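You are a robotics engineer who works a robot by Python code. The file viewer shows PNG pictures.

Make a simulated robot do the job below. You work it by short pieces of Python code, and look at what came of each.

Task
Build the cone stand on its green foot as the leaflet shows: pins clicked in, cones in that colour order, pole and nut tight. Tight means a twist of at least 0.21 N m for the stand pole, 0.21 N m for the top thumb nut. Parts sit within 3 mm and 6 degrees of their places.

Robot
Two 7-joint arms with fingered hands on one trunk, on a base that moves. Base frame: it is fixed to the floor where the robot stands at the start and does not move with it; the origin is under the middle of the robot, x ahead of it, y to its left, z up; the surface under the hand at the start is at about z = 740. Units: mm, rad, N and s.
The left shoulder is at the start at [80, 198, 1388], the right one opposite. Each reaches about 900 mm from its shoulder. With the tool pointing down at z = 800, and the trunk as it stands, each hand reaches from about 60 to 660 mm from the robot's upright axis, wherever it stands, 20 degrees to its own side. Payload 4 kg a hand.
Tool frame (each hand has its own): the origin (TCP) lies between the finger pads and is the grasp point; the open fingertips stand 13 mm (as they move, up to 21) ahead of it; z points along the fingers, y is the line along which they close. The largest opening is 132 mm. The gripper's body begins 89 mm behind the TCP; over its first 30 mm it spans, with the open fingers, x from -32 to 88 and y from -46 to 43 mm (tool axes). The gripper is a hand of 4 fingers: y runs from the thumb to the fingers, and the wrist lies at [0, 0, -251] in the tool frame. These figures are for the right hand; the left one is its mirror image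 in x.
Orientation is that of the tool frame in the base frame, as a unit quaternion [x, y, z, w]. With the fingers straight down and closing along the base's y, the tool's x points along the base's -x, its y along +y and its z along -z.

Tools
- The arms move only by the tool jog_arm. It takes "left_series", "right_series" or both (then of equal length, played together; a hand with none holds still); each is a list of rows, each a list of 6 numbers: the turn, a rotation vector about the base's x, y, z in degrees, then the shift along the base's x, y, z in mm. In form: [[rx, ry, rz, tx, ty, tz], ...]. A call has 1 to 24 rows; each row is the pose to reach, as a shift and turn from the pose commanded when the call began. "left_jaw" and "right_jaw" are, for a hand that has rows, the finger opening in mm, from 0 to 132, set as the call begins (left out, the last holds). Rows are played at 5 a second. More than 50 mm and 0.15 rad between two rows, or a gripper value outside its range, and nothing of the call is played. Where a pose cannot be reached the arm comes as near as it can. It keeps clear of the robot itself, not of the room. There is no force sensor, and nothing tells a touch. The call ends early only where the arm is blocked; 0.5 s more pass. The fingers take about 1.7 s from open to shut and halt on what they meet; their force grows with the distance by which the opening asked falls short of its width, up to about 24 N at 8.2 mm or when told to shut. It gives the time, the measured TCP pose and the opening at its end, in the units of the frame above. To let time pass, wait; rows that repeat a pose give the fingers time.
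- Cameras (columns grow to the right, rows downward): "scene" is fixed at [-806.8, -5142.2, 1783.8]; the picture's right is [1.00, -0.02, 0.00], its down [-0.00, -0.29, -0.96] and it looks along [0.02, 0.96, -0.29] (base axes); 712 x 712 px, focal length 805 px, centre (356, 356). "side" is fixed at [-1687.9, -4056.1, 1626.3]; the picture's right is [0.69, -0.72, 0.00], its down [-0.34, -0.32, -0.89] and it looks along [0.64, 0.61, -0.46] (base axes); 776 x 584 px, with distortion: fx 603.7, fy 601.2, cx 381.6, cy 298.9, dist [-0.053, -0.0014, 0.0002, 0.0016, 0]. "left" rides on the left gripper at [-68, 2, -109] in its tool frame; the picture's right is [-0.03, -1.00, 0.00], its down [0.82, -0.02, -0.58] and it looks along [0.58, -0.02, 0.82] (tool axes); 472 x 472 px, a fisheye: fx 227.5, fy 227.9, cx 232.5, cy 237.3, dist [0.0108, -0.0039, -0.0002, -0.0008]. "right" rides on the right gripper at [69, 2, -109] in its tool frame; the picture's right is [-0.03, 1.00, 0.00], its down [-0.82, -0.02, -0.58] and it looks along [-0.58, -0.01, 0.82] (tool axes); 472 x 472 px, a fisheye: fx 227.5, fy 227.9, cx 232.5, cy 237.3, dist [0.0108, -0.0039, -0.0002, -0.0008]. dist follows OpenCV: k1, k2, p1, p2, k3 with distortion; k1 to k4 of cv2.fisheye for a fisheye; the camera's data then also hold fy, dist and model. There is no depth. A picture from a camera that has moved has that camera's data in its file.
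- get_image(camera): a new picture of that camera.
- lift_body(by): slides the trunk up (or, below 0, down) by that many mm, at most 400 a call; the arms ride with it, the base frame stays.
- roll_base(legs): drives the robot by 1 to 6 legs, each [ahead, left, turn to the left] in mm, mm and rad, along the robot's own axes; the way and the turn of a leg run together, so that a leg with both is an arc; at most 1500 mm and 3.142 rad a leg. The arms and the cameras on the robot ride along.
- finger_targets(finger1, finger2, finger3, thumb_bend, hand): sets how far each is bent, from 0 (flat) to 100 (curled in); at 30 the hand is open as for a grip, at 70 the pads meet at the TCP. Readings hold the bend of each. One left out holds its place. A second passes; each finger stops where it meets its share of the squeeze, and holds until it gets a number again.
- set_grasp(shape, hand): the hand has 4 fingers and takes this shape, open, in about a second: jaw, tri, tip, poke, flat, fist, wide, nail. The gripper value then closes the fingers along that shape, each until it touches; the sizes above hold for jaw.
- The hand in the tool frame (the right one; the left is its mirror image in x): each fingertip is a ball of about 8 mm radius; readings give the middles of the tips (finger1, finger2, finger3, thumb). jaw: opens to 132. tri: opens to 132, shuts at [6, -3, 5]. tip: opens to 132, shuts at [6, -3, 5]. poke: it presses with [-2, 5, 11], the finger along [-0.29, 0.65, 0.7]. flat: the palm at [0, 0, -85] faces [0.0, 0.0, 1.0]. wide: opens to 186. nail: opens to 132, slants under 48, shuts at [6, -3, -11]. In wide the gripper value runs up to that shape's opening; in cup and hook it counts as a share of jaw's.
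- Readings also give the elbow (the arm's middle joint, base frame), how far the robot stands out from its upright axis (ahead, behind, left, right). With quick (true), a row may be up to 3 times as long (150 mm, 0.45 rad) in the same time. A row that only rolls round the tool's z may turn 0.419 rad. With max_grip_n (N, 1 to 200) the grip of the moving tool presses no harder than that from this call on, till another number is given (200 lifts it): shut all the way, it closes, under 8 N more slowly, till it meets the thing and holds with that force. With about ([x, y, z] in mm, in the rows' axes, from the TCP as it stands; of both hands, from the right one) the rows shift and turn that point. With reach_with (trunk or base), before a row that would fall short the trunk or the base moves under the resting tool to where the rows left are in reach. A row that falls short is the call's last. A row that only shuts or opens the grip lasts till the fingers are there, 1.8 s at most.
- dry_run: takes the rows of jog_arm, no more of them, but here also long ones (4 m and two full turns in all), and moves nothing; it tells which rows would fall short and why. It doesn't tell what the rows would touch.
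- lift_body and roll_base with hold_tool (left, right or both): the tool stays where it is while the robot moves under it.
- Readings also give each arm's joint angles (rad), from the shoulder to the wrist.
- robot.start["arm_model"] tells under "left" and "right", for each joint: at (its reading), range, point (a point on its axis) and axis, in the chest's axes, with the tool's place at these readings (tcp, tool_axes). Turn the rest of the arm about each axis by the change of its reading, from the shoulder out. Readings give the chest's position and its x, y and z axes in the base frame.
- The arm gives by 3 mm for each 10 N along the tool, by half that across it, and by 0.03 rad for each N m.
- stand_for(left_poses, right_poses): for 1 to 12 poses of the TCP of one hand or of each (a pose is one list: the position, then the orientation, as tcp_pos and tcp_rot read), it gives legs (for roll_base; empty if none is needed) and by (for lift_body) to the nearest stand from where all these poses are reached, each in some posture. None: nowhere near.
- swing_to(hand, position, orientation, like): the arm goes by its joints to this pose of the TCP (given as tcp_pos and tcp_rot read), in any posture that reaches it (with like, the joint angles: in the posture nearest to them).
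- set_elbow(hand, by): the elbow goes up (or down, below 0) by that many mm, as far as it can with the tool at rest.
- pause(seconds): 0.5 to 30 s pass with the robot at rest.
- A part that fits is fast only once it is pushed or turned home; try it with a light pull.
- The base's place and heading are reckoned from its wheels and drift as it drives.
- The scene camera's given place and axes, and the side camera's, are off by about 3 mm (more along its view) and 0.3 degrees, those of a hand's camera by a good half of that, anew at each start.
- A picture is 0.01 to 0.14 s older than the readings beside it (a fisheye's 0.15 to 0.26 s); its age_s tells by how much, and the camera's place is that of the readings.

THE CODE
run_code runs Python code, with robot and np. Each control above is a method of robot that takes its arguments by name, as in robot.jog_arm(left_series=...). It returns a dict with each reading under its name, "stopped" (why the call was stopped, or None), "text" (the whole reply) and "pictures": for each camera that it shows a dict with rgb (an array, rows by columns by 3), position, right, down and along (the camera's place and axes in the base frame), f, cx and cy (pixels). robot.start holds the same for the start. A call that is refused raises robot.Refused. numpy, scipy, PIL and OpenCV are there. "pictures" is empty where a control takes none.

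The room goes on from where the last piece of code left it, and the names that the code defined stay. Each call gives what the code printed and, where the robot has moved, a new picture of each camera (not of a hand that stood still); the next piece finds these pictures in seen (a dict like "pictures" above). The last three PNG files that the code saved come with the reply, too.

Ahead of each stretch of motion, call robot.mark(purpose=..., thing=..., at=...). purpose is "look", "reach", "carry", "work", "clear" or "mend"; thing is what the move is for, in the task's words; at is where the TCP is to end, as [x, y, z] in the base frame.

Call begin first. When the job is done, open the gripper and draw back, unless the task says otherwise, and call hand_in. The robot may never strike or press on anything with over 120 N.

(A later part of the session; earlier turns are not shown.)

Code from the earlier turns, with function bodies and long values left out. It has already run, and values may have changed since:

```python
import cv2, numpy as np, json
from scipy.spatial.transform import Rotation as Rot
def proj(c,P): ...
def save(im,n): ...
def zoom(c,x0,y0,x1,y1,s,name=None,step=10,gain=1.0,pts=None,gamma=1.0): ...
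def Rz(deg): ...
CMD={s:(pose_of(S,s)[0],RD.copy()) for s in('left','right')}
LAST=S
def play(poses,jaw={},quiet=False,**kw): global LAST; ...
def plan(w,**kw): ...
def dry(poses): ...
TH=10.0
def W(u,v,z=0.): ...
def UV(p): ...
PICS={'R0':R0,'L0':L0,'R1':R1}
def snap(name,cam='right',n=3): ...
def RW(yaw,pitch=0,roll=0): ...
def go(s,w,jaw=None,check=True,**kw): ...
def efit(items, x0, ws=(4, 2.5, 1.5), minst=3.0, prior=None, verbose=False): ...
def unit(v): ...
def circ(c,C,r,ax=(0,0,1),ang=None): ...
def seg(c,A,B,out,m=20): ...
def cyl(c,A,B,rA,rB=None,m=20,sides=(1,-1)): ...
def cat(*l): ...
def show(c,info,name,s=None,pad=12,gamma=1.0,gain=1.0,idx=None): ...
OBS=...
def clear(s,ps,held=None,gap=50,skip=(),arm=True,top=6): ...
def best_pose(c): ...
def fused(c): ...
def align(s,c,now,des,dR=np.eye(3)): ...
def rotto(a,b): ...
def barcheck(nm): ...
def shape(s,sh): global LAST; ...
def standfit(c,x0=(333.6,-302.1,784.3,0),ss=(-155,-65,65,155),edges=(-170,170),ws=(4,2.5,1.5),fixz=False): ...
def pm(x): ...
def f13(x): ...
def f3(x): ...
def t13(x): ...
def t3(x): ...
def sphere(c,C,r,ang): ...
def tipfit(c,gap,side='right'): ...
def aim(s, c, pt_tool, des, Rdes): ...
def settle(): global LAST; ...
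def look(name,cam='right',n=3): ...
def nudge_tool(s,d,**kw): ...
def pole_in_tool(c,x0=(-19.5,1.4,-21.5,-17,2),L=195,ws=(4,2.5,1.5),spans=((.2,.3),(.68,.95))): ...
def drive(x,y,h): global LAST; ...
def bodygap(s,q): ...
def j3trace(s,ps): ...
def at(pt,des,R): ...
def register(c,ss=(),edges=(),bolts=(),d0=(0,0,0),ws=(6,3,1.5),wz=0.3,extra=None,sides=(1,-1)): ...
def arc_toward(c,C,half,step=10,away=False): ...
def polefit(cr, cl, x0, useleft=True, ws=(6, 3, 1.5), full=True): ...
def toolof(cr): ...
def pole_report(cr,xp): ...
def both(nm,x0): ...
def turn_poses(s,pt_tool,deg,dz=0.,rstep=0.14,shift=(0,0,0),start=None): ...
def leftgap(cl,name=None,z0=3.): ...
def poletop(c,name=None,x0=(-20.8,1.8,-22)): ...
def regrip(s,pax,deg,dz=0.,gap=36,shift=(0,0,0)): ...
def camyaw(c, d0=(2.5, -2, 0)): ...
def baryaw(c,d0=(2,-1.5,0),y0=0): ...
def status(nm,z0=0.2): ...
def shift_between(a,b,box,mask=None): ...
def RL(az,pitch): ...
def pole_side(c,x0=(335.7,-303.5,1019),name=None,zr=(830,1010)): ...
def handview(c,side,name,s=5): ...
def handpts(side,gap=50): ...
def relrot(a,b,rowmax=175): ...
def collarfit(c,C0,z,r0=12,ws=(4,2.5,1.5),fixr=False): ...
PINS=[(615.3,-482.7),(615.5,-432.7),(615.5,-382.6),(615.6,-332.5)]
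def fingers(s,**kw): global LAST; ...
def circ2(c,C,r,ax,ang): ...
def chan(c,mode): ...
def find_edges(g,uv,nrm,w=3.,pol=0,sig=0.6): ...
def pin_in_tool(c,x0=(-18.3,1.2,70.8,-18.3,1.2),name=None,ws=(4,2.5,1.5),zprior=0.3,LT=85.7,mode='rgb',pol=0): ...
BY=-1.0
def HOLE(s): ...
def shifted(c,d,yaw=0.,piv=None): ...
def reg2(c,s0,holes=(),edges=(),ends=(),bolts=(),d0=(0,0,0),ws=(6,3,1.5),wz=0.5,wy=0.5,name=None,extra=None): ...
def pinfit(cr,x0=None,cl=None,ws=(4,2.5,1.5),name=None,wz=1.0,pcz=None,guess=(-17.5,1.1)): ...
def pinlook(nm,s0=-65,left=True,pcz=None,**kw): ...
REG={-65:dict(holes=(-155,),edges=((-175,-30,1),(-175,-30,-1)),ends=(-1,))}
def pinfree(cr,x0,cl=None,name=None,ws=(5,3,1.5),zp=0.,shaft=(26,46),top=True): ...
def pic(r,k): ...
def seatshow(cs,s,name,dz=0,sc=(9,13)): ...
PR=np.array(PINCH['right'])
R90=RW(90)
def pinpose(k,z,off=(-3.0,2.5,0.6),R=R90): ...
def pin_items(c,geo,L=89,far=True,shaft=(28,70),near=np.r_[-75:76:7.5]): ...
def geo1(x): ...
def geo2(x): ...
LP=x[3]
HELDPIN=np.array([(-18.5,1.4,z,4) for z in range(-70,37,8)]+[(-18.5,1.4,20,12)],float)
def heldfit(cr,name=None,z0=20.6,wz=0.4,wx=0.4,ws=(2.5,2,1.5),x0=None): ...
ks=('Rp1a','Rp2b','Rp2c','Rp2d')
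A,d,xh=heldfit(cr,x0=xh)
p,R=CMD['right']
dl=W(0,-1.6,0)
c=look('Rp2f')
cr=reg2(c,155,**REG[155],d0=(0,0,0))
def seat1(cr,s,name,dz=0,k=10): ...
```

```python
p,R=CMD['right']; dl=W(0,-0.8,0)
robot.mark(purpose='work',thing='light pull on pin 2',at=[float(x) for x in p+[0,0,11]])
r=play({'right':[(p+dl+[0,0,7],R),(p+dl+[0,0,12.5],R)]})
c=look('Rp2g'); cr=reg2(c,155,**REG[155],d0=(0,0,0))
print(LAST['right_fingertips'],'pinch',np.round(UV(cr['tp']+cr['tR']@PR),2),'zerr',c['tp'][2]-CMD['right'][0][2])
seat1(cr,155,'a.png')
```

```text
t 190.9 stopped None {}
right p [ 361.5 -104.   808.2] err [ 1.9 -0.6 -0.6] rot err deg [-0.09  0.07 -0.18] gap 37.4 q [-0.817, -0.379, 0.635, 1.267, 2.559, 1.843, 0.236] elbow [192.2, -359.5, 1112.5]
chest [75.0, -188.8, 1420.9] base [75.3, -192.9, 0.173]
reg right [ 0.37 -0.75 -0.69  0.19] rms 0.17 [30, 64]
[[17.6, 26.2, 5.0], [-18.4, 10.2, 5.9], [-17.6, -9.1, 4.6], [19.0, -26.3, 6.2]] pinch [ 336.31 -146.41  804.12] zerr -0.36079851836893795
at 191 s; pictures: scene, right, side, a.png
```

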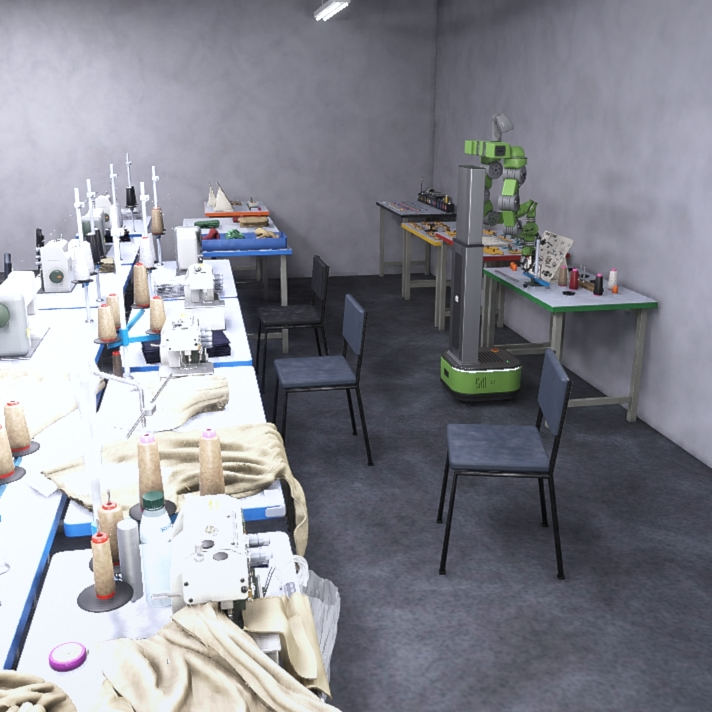

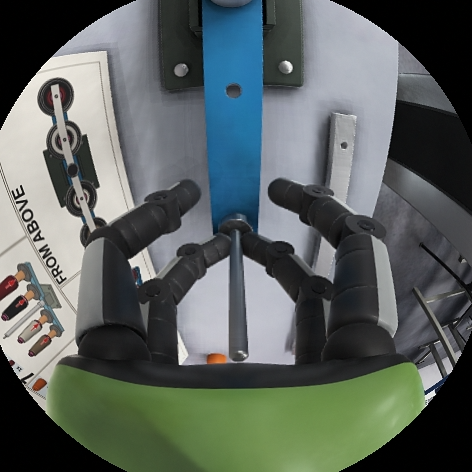

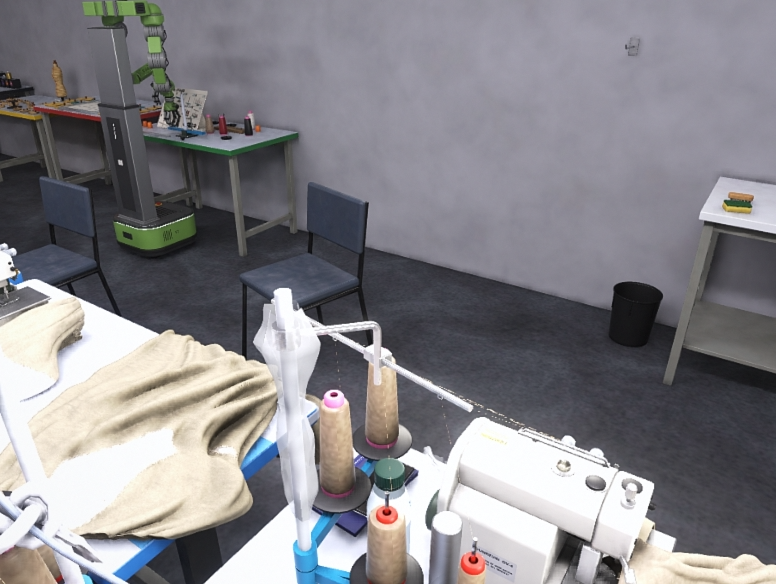

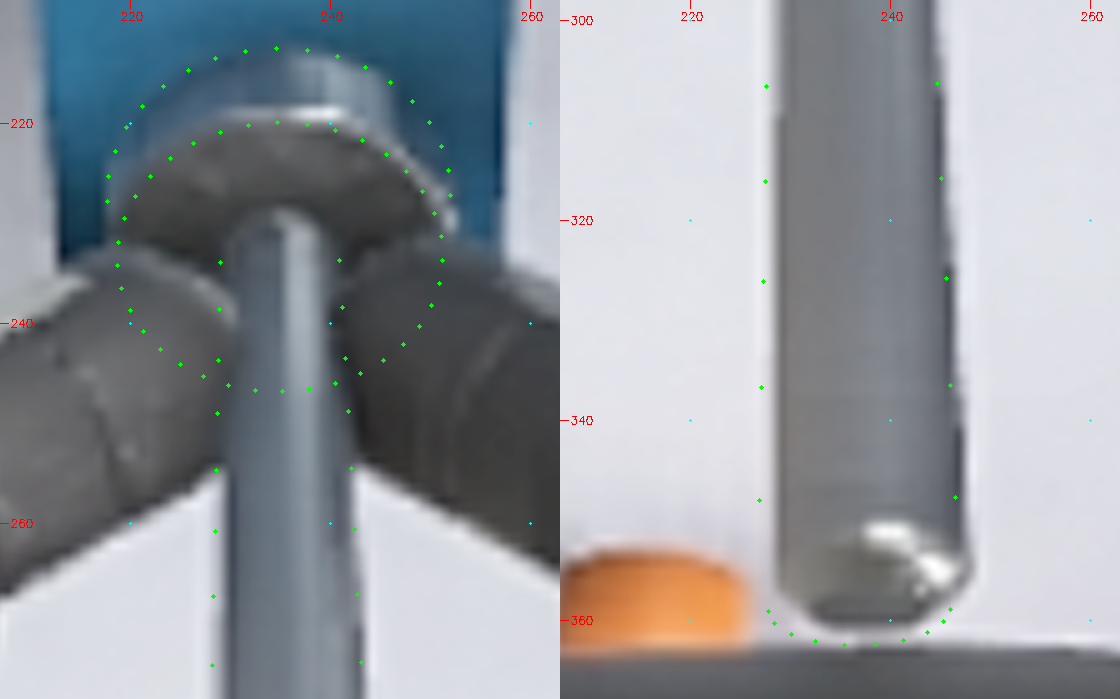

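```python
OBS['p155']=(337,-147.5,784,880,5); OBS['p-65']=(334.3,-367.6,784,880,5)
p,R=CMD['right']
wr=[(p+[0,0,104],R),(W(446,-205,925),R90),(W(450,-375,925),R90),(pinpose(2,905)[0]+W(-45,0,0),R90),pinpose(2,866,off=(-2.4,2.9,0.6)),pinpose(2,783,off=(-2.4,2.9,0.6))]
ps=plan({'right':wr},step=41,rnd=28)
g=j3trace('right',ps['right']); clear('right',ps['right'],gap=36,top=8); t=dry(ps); print(t[:30])
if t.startswith('every') and g>3:
    robot.mark(purpose='reach',thing='pin 3 in the rack',at=[float(x) for x in wr[-1][0]])
    r=play(ps,jaw={'right':36})
    c=look('Rp3a'); print(np.round(UV(c['tp']+c['tR']@PR),2))
def rackfit(c,k,name='a.png'):
    def geo2(x): return W(x[0],x[1],x[2]),unit(W(x[3],x[4],89))
    it=pin_items(c,geo2,L=LP,far=False)[1:]
    it.append((c,lambda x:circ2(c,geo2(x)[0]+4*geo2(x)[1],11.95,geo2(x)[1],np.r_[-150:151:7.5]),'rgb',0))
    x,i=efit(it,[PINS[k][0]+.6,PINS[k][1]+.4,762.8,0,0],ws=(3,2,1.5),minst=1.5,prior=lambda x:[3*(x[2]-762.8),.3*x[4]]); print(np.round(x,2).tolist(),round(i['rms'],2),i['n'])
    if name: show(c,i,name,s=6)
    A,d=geo2(x); print('in tool',np.round(c['tR'].T@(A+16*d-c['tp']),2)); return A+15.8*d
rackfit(fused(PICS['Rp2a']),1,None)
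G=rackfit(c,2)
```

```text
right body gap [98, 98, 97, 90, 82, 73, 63, 51, 36, 22, 37, 64, 95, 125, 148, 165, 175]
rows 17 clear: [('hand/pin3', 7, 14), ('hand/p155', 11, 2), ('hand/pole', 29, 7), ('hand/tan', 30, 15), ('hand/table', 36, 16), ('hand/pin4', 37, 16), ('hand/leaf', 39, 6), ('hand/red', 39, 15)]
qmin [-0.82 -0.52  0.23  0.51  2.34  1.47 -0.74  0.01] qmax [0.   0.5  1.04 1.37 2.72 2.24 0.2  0.04] end [ 0.    0.5   0.23  0.51  2.72  1.47 -0.43  0.03]
every row is in reach
right fi
t 195.2 stopped None {}
right p [ 677.2 -287.8  788.2] err [ 2.9 -2.4 -0.4] rot err deg [-0.01  0.16 -0.18] gap 34.1 q [0.003, 0.494, 0.223, 0.543, 2.707, 1.496, -0.436] elbow [396.9, -337.9, 1169.9]
chest [75.8, -190.8, 1420.8] base [75.2, -193.0, 0.173]
[ 615.54 -382.28  783.43]
[616.11, -432.45, 762.81, 0.1, -0.69] 0.36 [27, 13, 41]
in tool [-19.06   1.57  12.51]
[615.8, -382.11, 762.73, 0.04, -0.71] 0.39 [27, 9, 41]
in tool [-18.55   1.13   9.7 ]
at 196 s; pictures: scene, right, side, a.png
```

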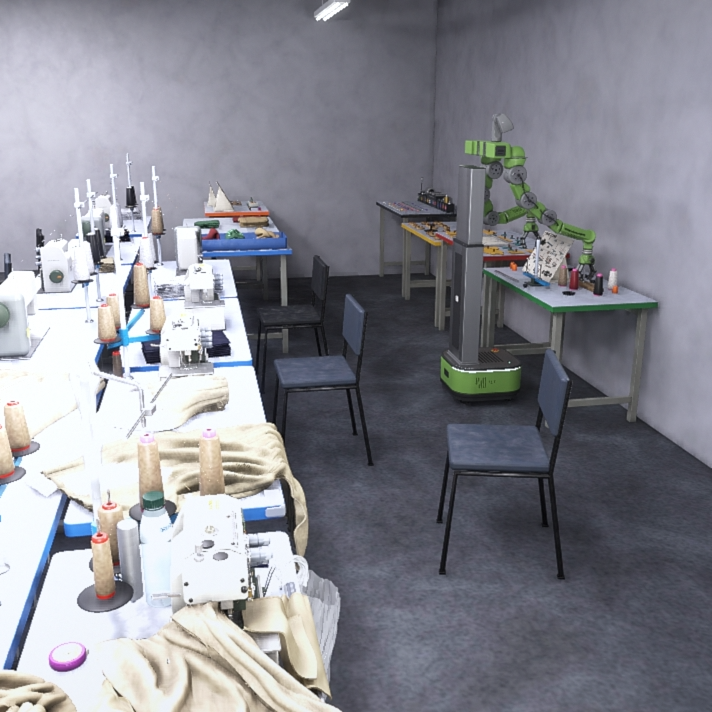

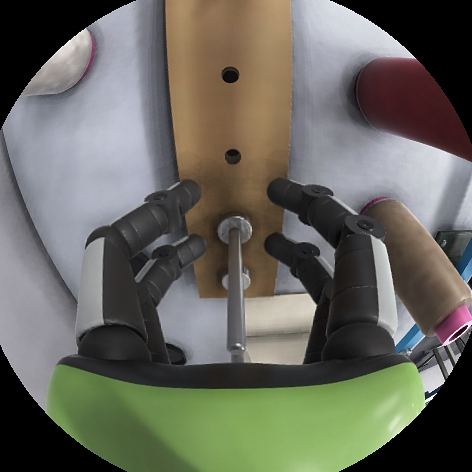

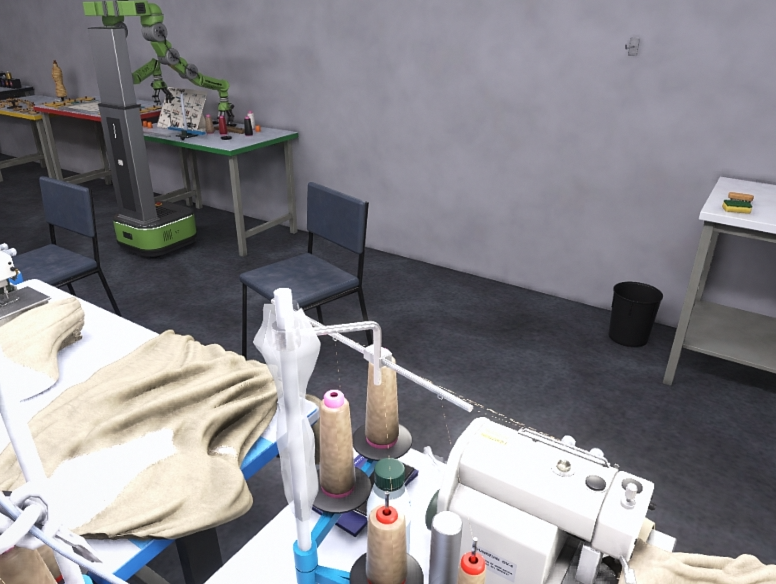

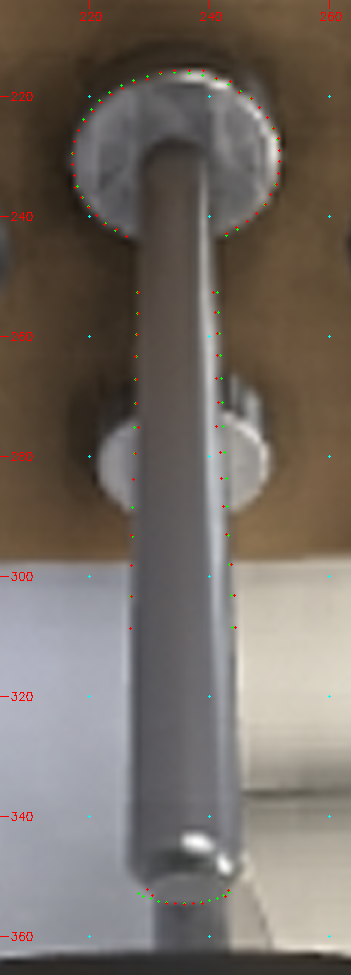

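```python
OBS.pop('pin3',None)
now=c['tp']+c['tR']@PR
tg=align('right',c,now,G+W(0.5,-0.5,0.2),R90@c['tR'].T)
def pinat(u,v,z,yaw): return at(PR,W(u,v,z),RW(yaw))
h=UV(HOLE(65))
end=pinat(h[0]+0.5,h[1]+1.0,825.5,-60)
wr=[(tg[0]+[0,0,30],tg[1]),pinat(610,-386,895,85),pinat(555,-385,928,50),pinat(478,-352,930,10),pinat(462,-290,928,-25),pinat(420,-235,915,-55),pinat(h[0]+12,h[1]+4,880,-60),end]
save_cmd=CMD['right']; CMD['right']=tg
ps=plan({'right':wr},step=42,rstep=0.2,rnd=28)
g=j3trace('right',ps['right']); clear('right',ps['right'],held=HELDPIN,gap=36,top=10)
CMD['right']=save_cmd; print(dry(ps)[:200])
```

```text
right body gap [166, 147, 133, 114, 96, 80, 64, 51, 40, 37, 44, 51, 59, 66, 75, 82, 88, 91, 91]
rows 19 clear: [('hand/pole', 13, 15), ('held/table', 13, 0), ('hand/p155', 23, 18), ('held/tan', 28, 8), ('held/pin4', 29, 0), ('arm/pole', 30, 18), ('hand/tan', 30, 1), ('held/footblock', 32, 18), ('hand/red', 38, 1), ('hand/table', 38, 0)]
qmin [-0.71 -0.37  0.3   0.59  2.2   1.58 -0.56  0.01] qmax [0.01 0.44 0.84 1.75 2.68 2.45 2.65 0.03] end [-0.71 -0.36  0.3   1.71  2.47  2.02  2.65  0.01]
every row is in reach
right fingertips at the last pose, as now bent (base frame): [[369.0, -133.0, 826.0], [392.0, -160.0, 826.0], [352.0, -194.0, 825.0], [329.0, -165.0, 825.0]]
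at 196 s; pictures: scene, side
```

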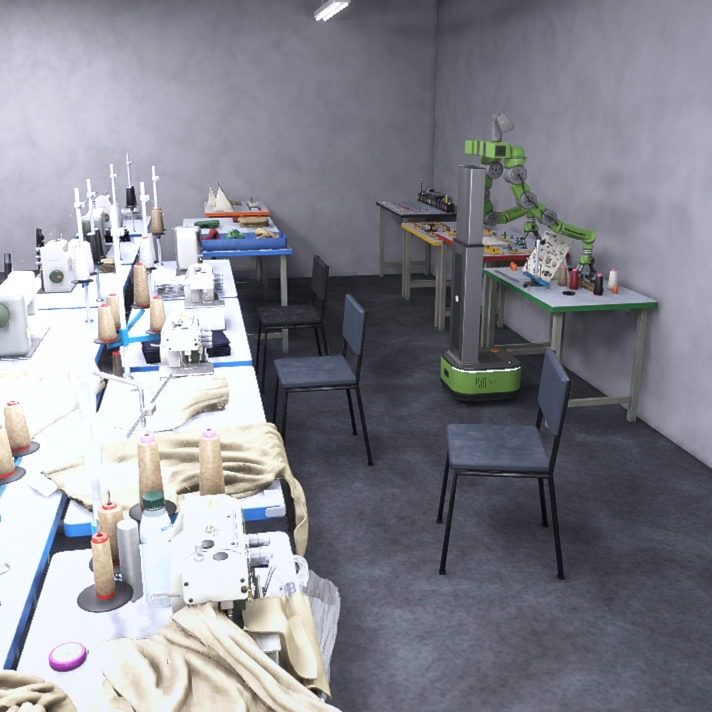

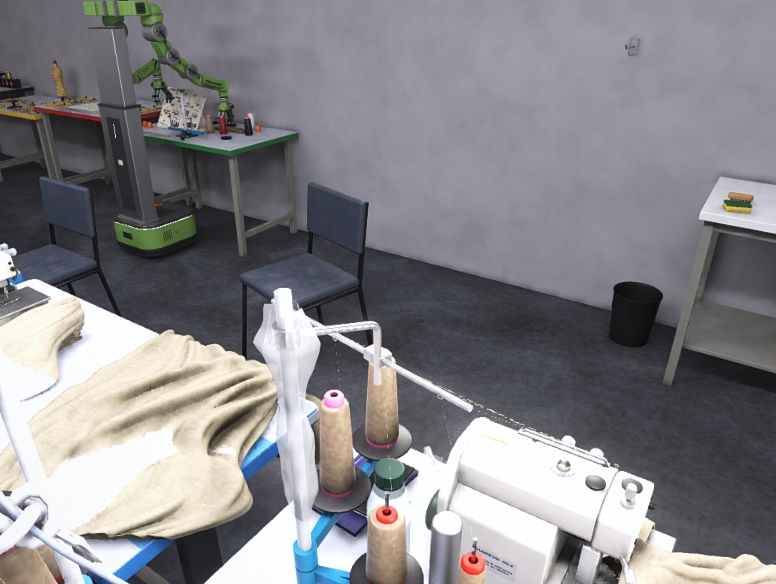

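```python
r=go('right',[tg],check=False)
fingers('right',finger2=72,finger3=72)
c=fused(snap('Rp3b')); heldfit(c,wx=0.05,wz=1.0,z0=20.9,x0=[-18.8,1,21,0,0],name='b.png')
wr=[(tg[0]+[0,0,30],tg[1]),pinat(610,-386,895,85),pinat(555,-385,928,50),pinat(478,-352,930,10),pinat(464,-285,928,-25),pinat(425,-222,915,-55),pinat(h[0]+12,h[1]+9,880,-60),end]
ps=plan({'right':wr},step=42,rstep=0.2,rnd=28); clear('right',ps['right'],held=HELDPIN,gap=36,top=6)
print(LAST['right_fingertips'])
```

```text
t 196.3 stopped None {}
right p [ 679.2 -287.8  784.1] err [ 4.  -2.1  0.2] rot err deg [0.06 0.09 0.07] gap 34.1 q [0.005, 0.524, 0.209, 0.49, 2.726, 1.447, -0.428] elbow [405.7, -333.8, 1174.3]
chest [76.6, -190.8, 1422.5] base [75.2, -193.0, 0.173]
UV [ 618.9 -401.4  784.1] tips [[17.6, 26.2, 5.0], [-17.7, 26.4, 4.8], [-18.4, -25.7, 6.5], [19.0, -26.3, 6.2]] bend [59.0, 59.0, 59.0, 60.0]
t 197.6 tips [[17.6, 26.2, 5.0], [-17.9, 9.9, 5.6], [-17.4, -9.4, 4.6], [19.0, -26.3, 6.2]] [59.0, 69.0, 70.0, 60.0] None
held: tool [-18.56, 1.46, 21.02, -1.33, 0.42] tip [ 616.59 -383.13  747.87] tilt [-0.22  0.75] rms 0.42 [15, 31, 10, 7]
rows 19 clear: [('held/table', 13, 0), ('hand/pole', 20, 11), ('hand/p155', 23, 17), ('held/tan', 28, 7), ('held/pin4', 29, 0), ('arm/pole', 30, 18)]
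qmin [-0.71 -0.39  0.31  0.56  2.22  1.56 -0.55  0.01] qmax [0.01 0.43 0.88 1.71 2.68 2.42 2.66 0.03] end [-0.71 -0.38  0.34  1.68  2.48  2.01  2.66  0.01]
[[17.6, 26.2, 5.0], [-17.9, 9.9, 5.6], [-17.4, -9.4, 4.6], [19.0, -26.3, 6.2]]
at 198 s; pictures: scene, right, side, b.png
```

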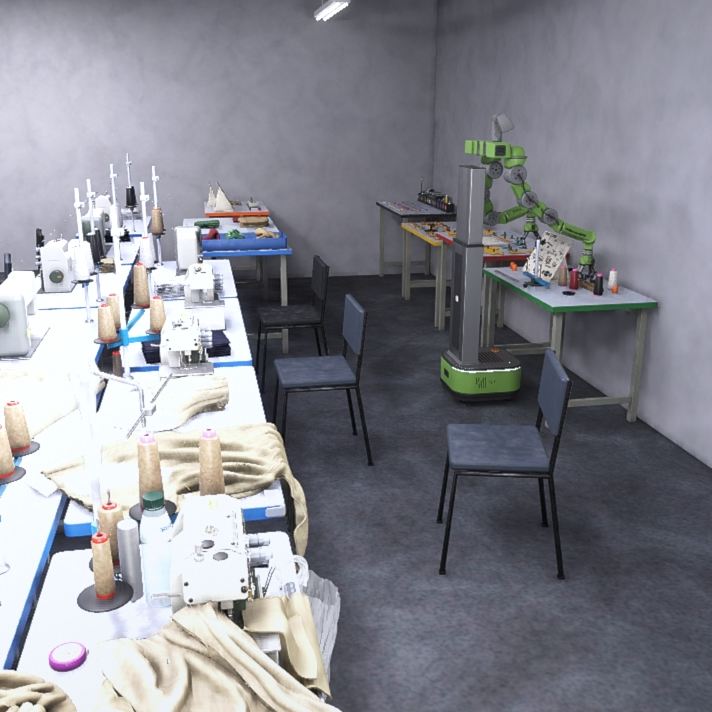

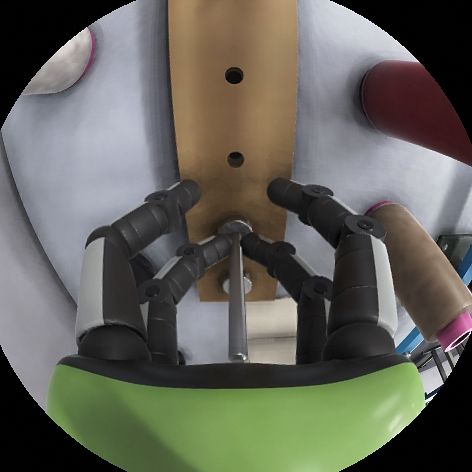

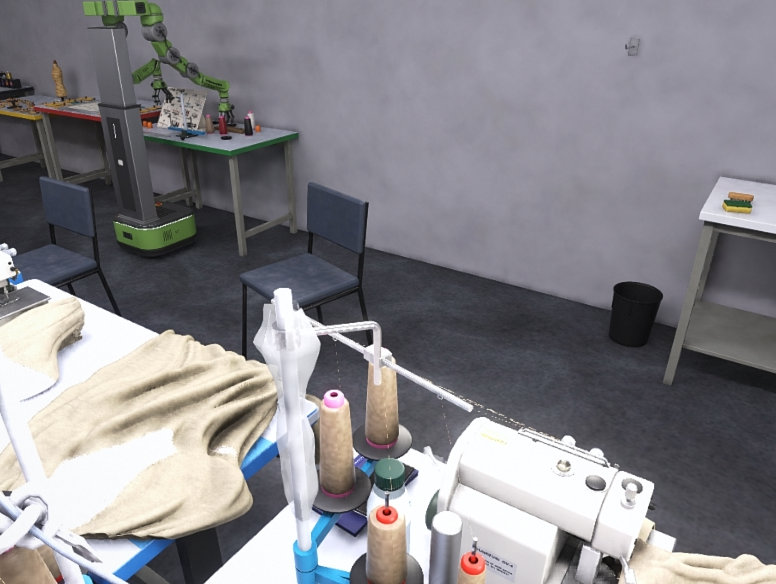

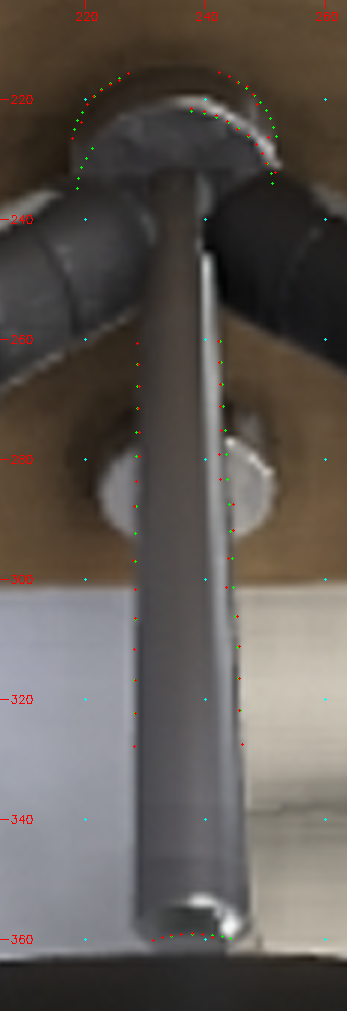

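```python
robot.mark(purpose='carry',thing='pin 3 to the inner left hole of the blue bar',at=[float(x) for x in end[0]-[0,0,16]])
r=play(ps,quick=True)
c=look('Rp3d'); print(LAST['right_fingertips'],np.round(UV(c['tp']+c['tR']@PR),2))
save(cv2.resize(c['rgb'],None,fx=2,fy=2,interpolation=cv2.INTER_CUBIC),'a.png')
ks=('Rp1a','Rp3b','Rp3d')
save(np.vstack([np.hstack([zoom(PICS[k],212,200,256,250,8,gamma=0.7) for k in ks]),np.hstack([zoom(PICS[k],212,335,256,368,8,gamma=0.7) for k in ks])]),'b.png')
```

```text
t 202.3 stopped None {}
right p [ 361.5 -163.5  832.1] err [ 3.4 -2.4  1.6] rot err deg [-0.1   0.05  0.1 ] gap 36.6 q [-0.7, -0.365, 0.293, 1.724, 2.463, 2.026, 2.639] elbow [163.8, -400.5, 1095.1]
chest [73.8, -190.1, 1420.6] base [75.2, -193.0, 0.173]
[[17.6, 26.2, 5.0], [-17.9, 9.9, 5.6], [-18.2, -9.3, 4.2], [19.0, -26.3, 6.2]] [ 338.3  -238.93  826.82]
at 203 s; pictures: scene, right, side, a.png, b.png
```

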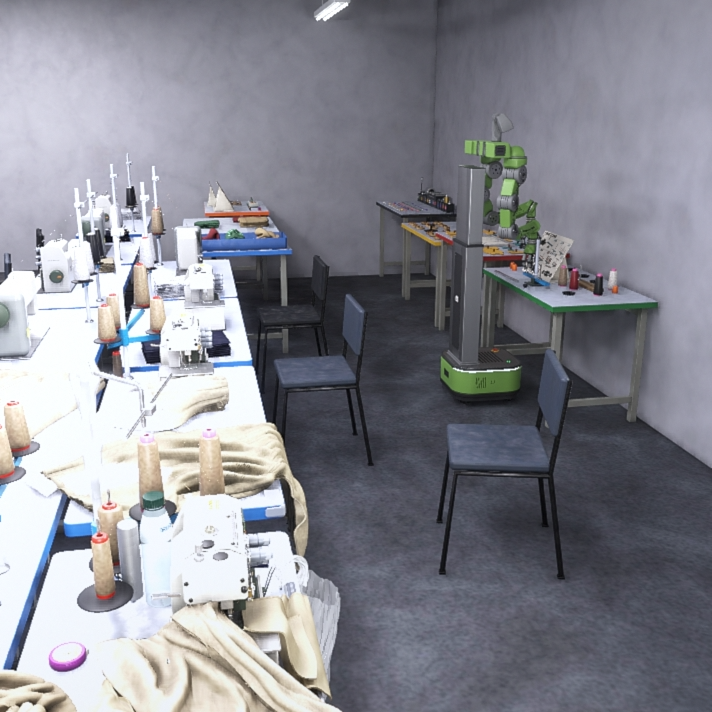

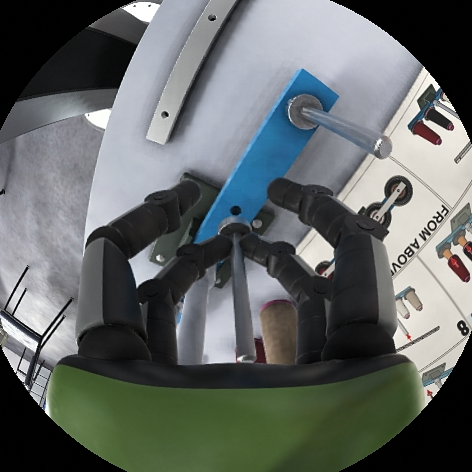

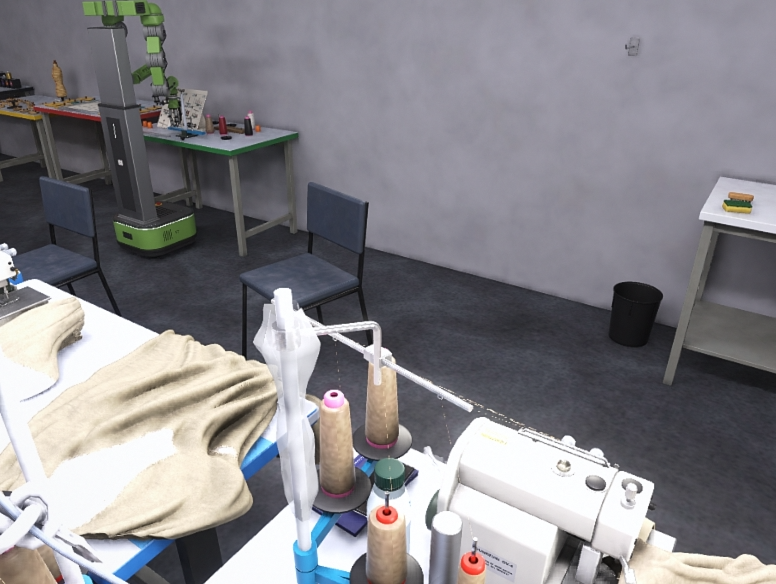

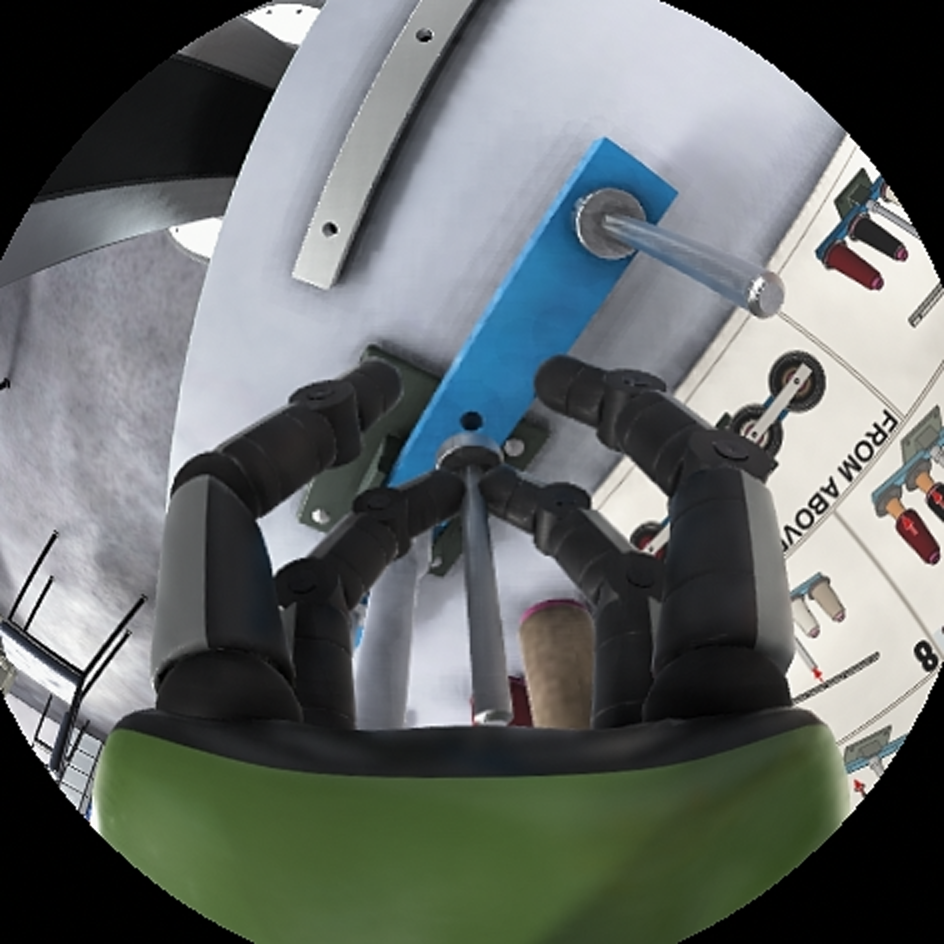

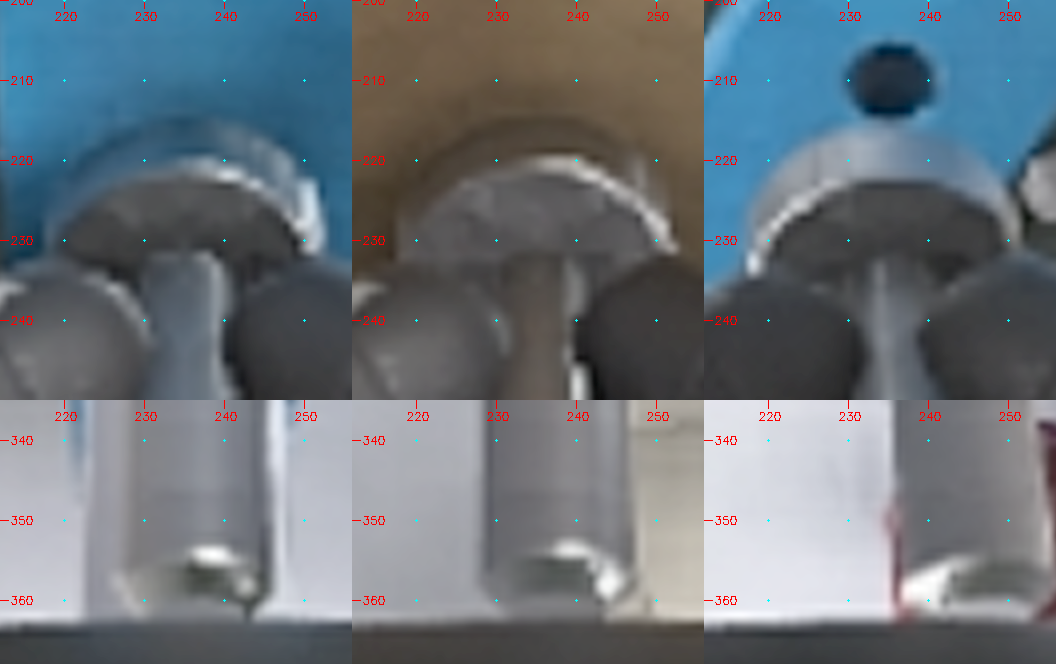

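```python
def outer_collar(c,s):
    return lambda geo:[(c,lambda x:circ(c,geo(x)[0]+s*geo(x)[1]+[0,0,7],12,ang=np.r_[-170:-20:10,170:200:10]),(-1,0,1),1)]
REG[65]=dict(holes=(),edges=((75,175,-1),(105,140,1)),ends=(1,))
cr=reg2(c,65,holes=(65,),edges=((50,175,-1),(105,140,1)),ends=(1,),d0=(1,0,0),name='c.png')
cr2=reg2(c,65,**REG[65],d0=(1,0,0))
A,d,xh=heldfit(cr,'a.png',x0=[-19.5,1,21,0,3.5],wx=0.1,wz=0.6,z0=20.9,ws=(3,2,1.5)); print('hole',np.round(UV(HOLE(65)),2))
```

```text
reg right [ 2.77  0.25 -0.54  1.27] rms 0.64 [26, 33]
reg right [-0.48 -2.35  9.26  0.12] rms 0.69 [41]
held: tool [-19.5, 1.11, 21.04, -1.45, 4.26] tip [ 334.97 -240.39  796.34] tilt [2.85 0.59] rms 0.38 [18, 29, 12, 7]
hole [ 334.63 -237.11  784.3 ]
at 203 s; pictures: c.png, a.png
```

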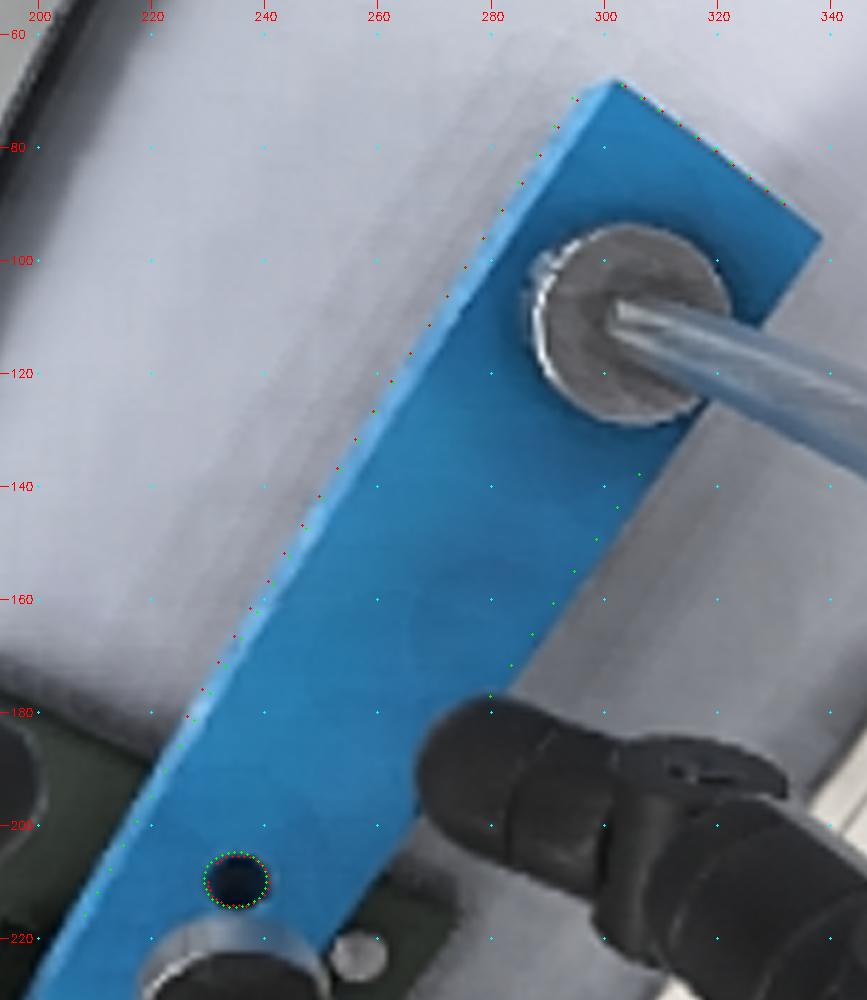

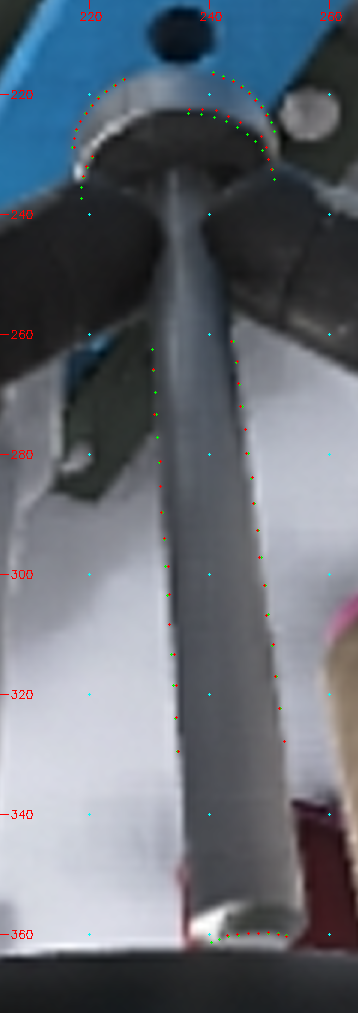

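```python
def reg3(c,s0,holes=(),edges=(),ends=(),collars=(),d0=(1,0,0),ws=(6,3,1.5),wz=0.5,wy=0.8,name=None,rh=4.35):
    piv=HOLE(s0)
    def geo(x):
        Q=Rz(TH+BY+x[3]); d=Q@[0,1,0]; return piv+W(*x[:3])-s0*d,d,Q@[1,0,0]
    o0,dd,ll=geo(list(d0)+[0]); cp=c['position']-o0
    def f(x):
        o,d,l=geo(x); return cat(*[circ(c,o+s*d,x[4],ang=np.arange(0,360,12)) for s in holes])
    def g(x):
        o,d,l=geo(x); out=[]
        for a,b,sg in edges:
            dz=np.array([0,0,-14.]) if sg*(cp@ll)>16 else np.zeros(3); out.append(seg(c,o+a*d+sg*16*l+dz,o+b*d+sg*16*l+dz,sg*l,max(4,int(abs(b-a)/4))))
        for e in ends:
            dz=np.array([0,0,-14.]) if e*(cp@dd)>180 else np.zeros(3); out.append(seg(c,o+e*180*d-12*l+dz,o+e*180*d+12*l+dz,e*d,10))
        return cat(*out)
    def co(x):
        o,d,l=geo(x); return cat(*[circ2(c,o+s*d+[0,0,7],12,[0,0,1],np.r_[85:150:8,212:276:8]) for s in collars])
    it=[]
    if len(holes): it.append((c,f,(-1,0,1),1))
    if len(edges) or len(ends): it.append((c,g,(-1,0,1),-1))
    if len(collars): it.append((c,co,(-1,0,1),1))
    x,i=efit(it,list(d0)+[0,rh],ws=ws,prior=lambda x:[0.03*(x[0]-d0[0]),0.03*(x[1]-d0[1]),wz*(x[2]-d0[2]),wy*(x[3]-0.15),0.5*(x[4]-rh)])
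    print('reg',c['side'],np.round(x,2),'rms',round(i['rms'],2),i['n'])
    if name: show(c,i,name,pad=15)
    return shifted(c,x[:3],x[3],piv)
REG[65]=dict(edges=((78,175,-1),(105,140,1)),ends=(1,),collars=(155,))
cr=reg3(c,65,holes=(65,),**REG[65],d0=(2.5,0,0),name='c.png')
cr2=reg3(c,65,**REG[65],d0=(2.5,0,0))
for q in(cr,cr2): A,d,xh=heldfit(q,x0=[-19.5,1,21,0,3.5],wx=0.1,wz=0.6,z0=20.9,ws=(3,2,1.5))
```

```text
reg right [ 3.36  0.19 -0.57  0.03  4.14] rms 0.19 [30, 41, 16]
reg right [3.31 0.01 0.18 0.11 4.35] rms 0.18 [41, 16]
held: tool [-19.5, 1.11, 21.04, -1.45, 4.26] tip [ 334.45 -240.33  796.37] tilt [2.83 0.65] rms 0.38 [18, 29, 12, 7]
held: tool [-19.5, 1.11, 21.04, -1.45, 4.26] tip [ 334.5  -240.14  795.63] tilt [2.83 0.65] rms 0.38 [18, 29, 12, 7]
at 203 s; pictures: c.png
```

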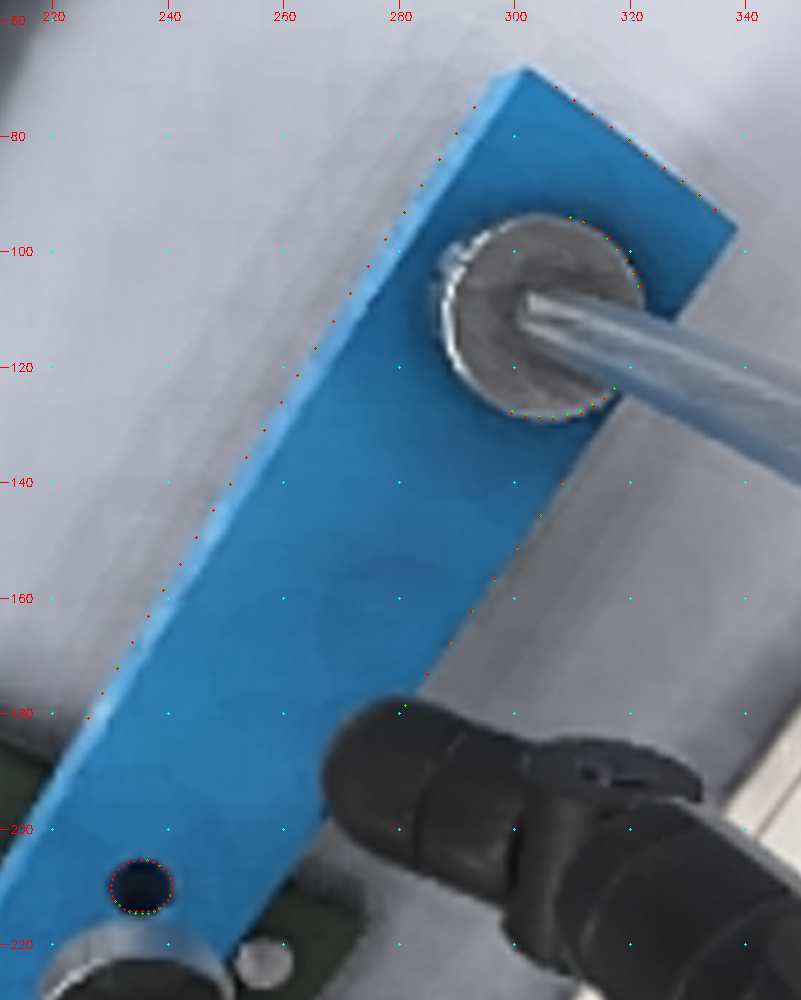

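```python
A,d,xh=heldfit(cr,x0=xh,wx=0.1,wz=0.6,z0=20.9)
tip=A-15*d; dR=Rot.from_rotvec(0.75*Rot.from_matrix(rotto(d,[0,0,1])).as_rotvec()).as_matrix()
ps=[align('right',cr,tip,HOLE(65)+W(0,0.1,z),dR) for z in(7,2,-5)]
clear('right',ps+[align('right',cr,tip,HOLE(65)+W(0,0,-15),dR)],gap=36,top=4)
r=play({'right':ps})
c=look('Rp3e'); cr=reg3(c,65,**REG[65],d0=(3,0,0)); A,d,xh=heldfit(cr,x0=xh,wx=0.1,wz=0.6,z0=20.9,name='b.png')
print(LAST['right_fingertips'],'pinch',np.round(UV(cr['tp']+cr['tR']@PR),2),'zerr',c['tp'][2]-CMD['right'][0][2])
save(np.hstack([zoom(PICS[k],200,180,270,368,5,gamma=0.7) for k in('Rp3d','Rp3e')]),'a.png')
```

```text
held: tool [-19.5, 1.11, 21.04, -1.45, 4.26] tip [ 334.45 -240.33  796.37] tilt [2.83 0.65] rms 0.38 [18, 29, 12, 7]
rows 4 clear: [('hand/p155', 17, 2), ('hand/pole', 23, 3), ('hand/footblock', 25, 3), ('arm/pole', 27, 3)]
qmin [-0.73 -0.37  0.23  1.68  2.49  1.86  2.71  0.  ] qmax [-0.73 -0.34  0.27  1.73  2.53  1.95  2.76  0.01] end [-0.73 -0.34  0.23  1.68  2.53  1.86  2.76  0.  ]
t 203.9 stopped None {}
right p [ 360.  -160.6  816.2] err [ 3.6 -2.3  3. ] rot err deg [ 0.02  0.08 -0.05] gap 36.6 q [-0.724, -0.361, 0.25, 1.714, 2.513, 1.904, 2.728] elbow [161.6, -403.9, 1095.0]
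chest [73.4, -190.1, 1420.7] base [75.2, -193.0, 0.173]
reg right [ 2.96 -0.84  0.75  0.11  4.35] rms 0.24 [40, 16]
held: tool [-20.07, 1.2, 20.72, -1.03, 4.86] tip [ 334.68 -236.51  779.79] tilt [1.03 0.38] rms 0.4 [20, 28, 11, 6]
[[17.6, 26.2, 5.0], [-17.9, 9.9, 5.6], [-17.9, -7.9, 3.6], [19.0, -26.3, 6.2]] pinch [ 333.79 -235.11  810.49] zerr 2.8667013289710894
at 204 s; pictures: scene, right, side, b.png, a.png
```

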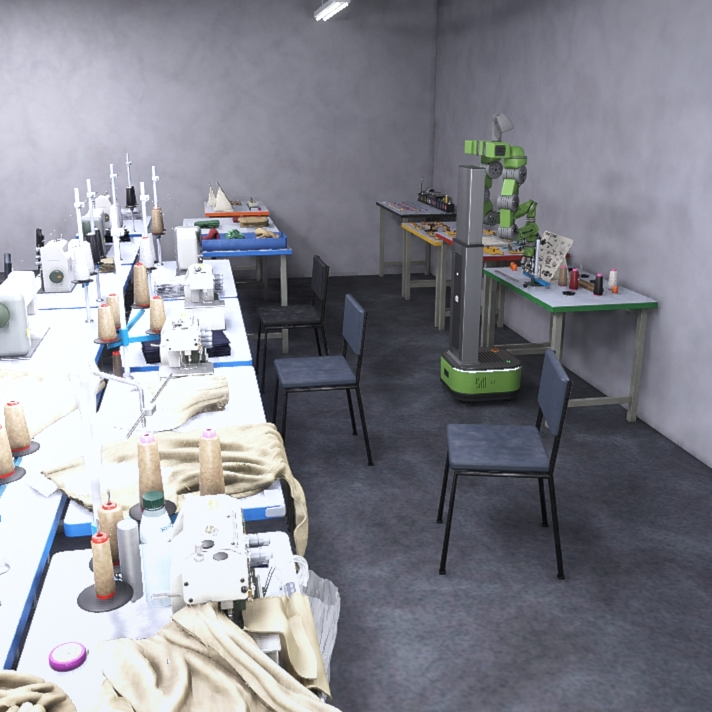

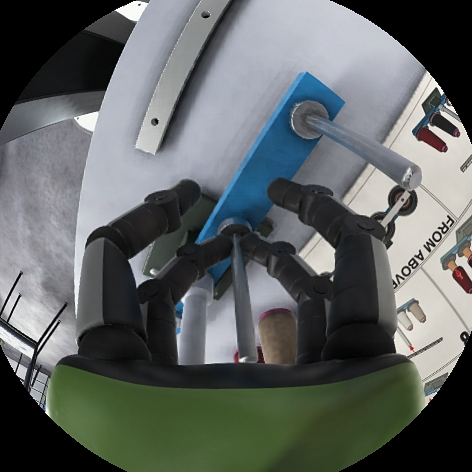

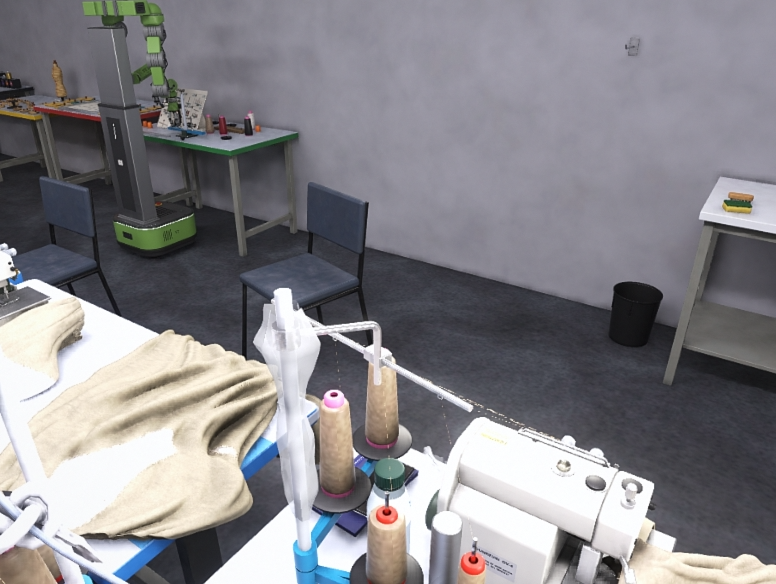

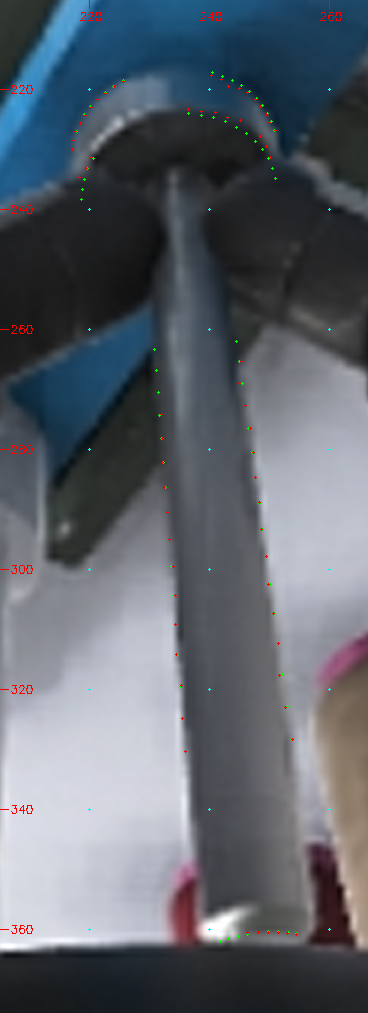

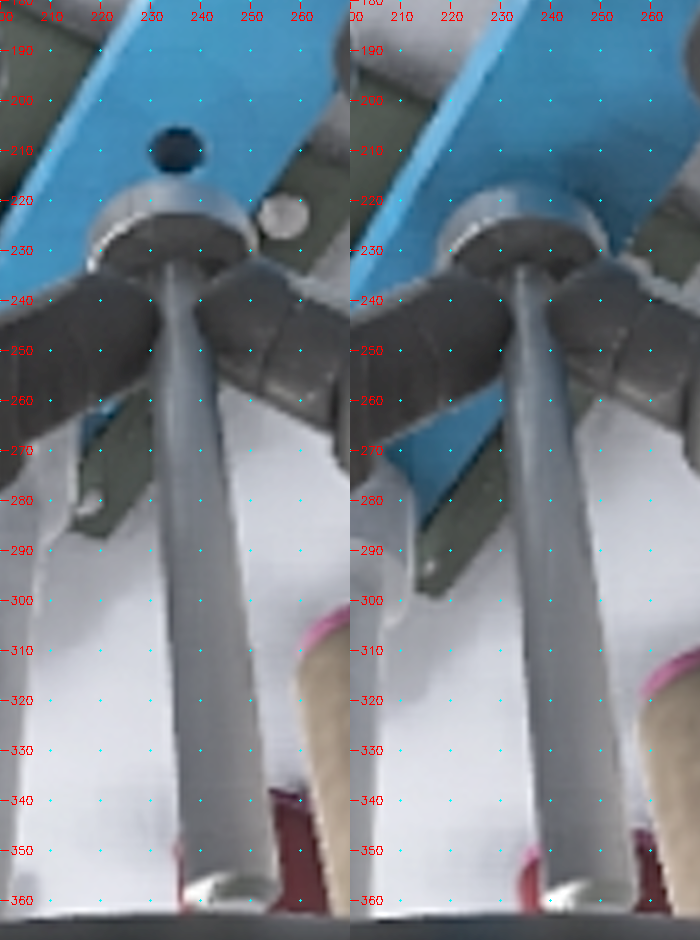

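```python
p,R=CMD['right']; dl=W(0.4,-1.3,0)
robot.mark(purpose='work',thing='press pin 3 home',at=[float(x) for x in p+[0,0,-9]])
r=play({'right':[(p+dl+[0,0,-5],R),(p+dl+[0,0,-11],R),(p+dl+[0,0,-17.5],R)]})
c=look('Rp3f'); cr=reg3(c,65,**REG[65],d0=(3,0,0))
print(LAST['right_fingertips'],'pinch',np.round(UV(cr['tp']+cr['tR']@PR),2),'zerr',c['tp'][2]-CMD['right'][0][2])
seat1(cr,65,'a.png')
```

```text
t 205.4 stopped None {}
right p [ 360.8 -159.1  804. ] err [3.8 0.4 8.3] rot err deg [ 0.3  -0.68 -0.05] gap 36.6 q [-0.73, -0.344, 0.227, 1.686, 2.532, 1.848, 2.763] elbow [161.4, -403.9, 1093.9]
chest [72.8, -189.8, 1421.5] base [75.2, -193.0, 0.173]
reg right [ 2.4  -0.85 -0.16 -0.01  4.35] rms 0.23 [39, 16]
[[17.6, 26.2, 5.0], [-18.5, 9.9, 4.2], [-18.2, -8.2, 3.9], [19.0, -26.3, 6.2]] pinch [ 333.75 -235.02  799.8 ] zerr 8.617223824037524
at 206 s; pictures: scene, right, side, a.png
```

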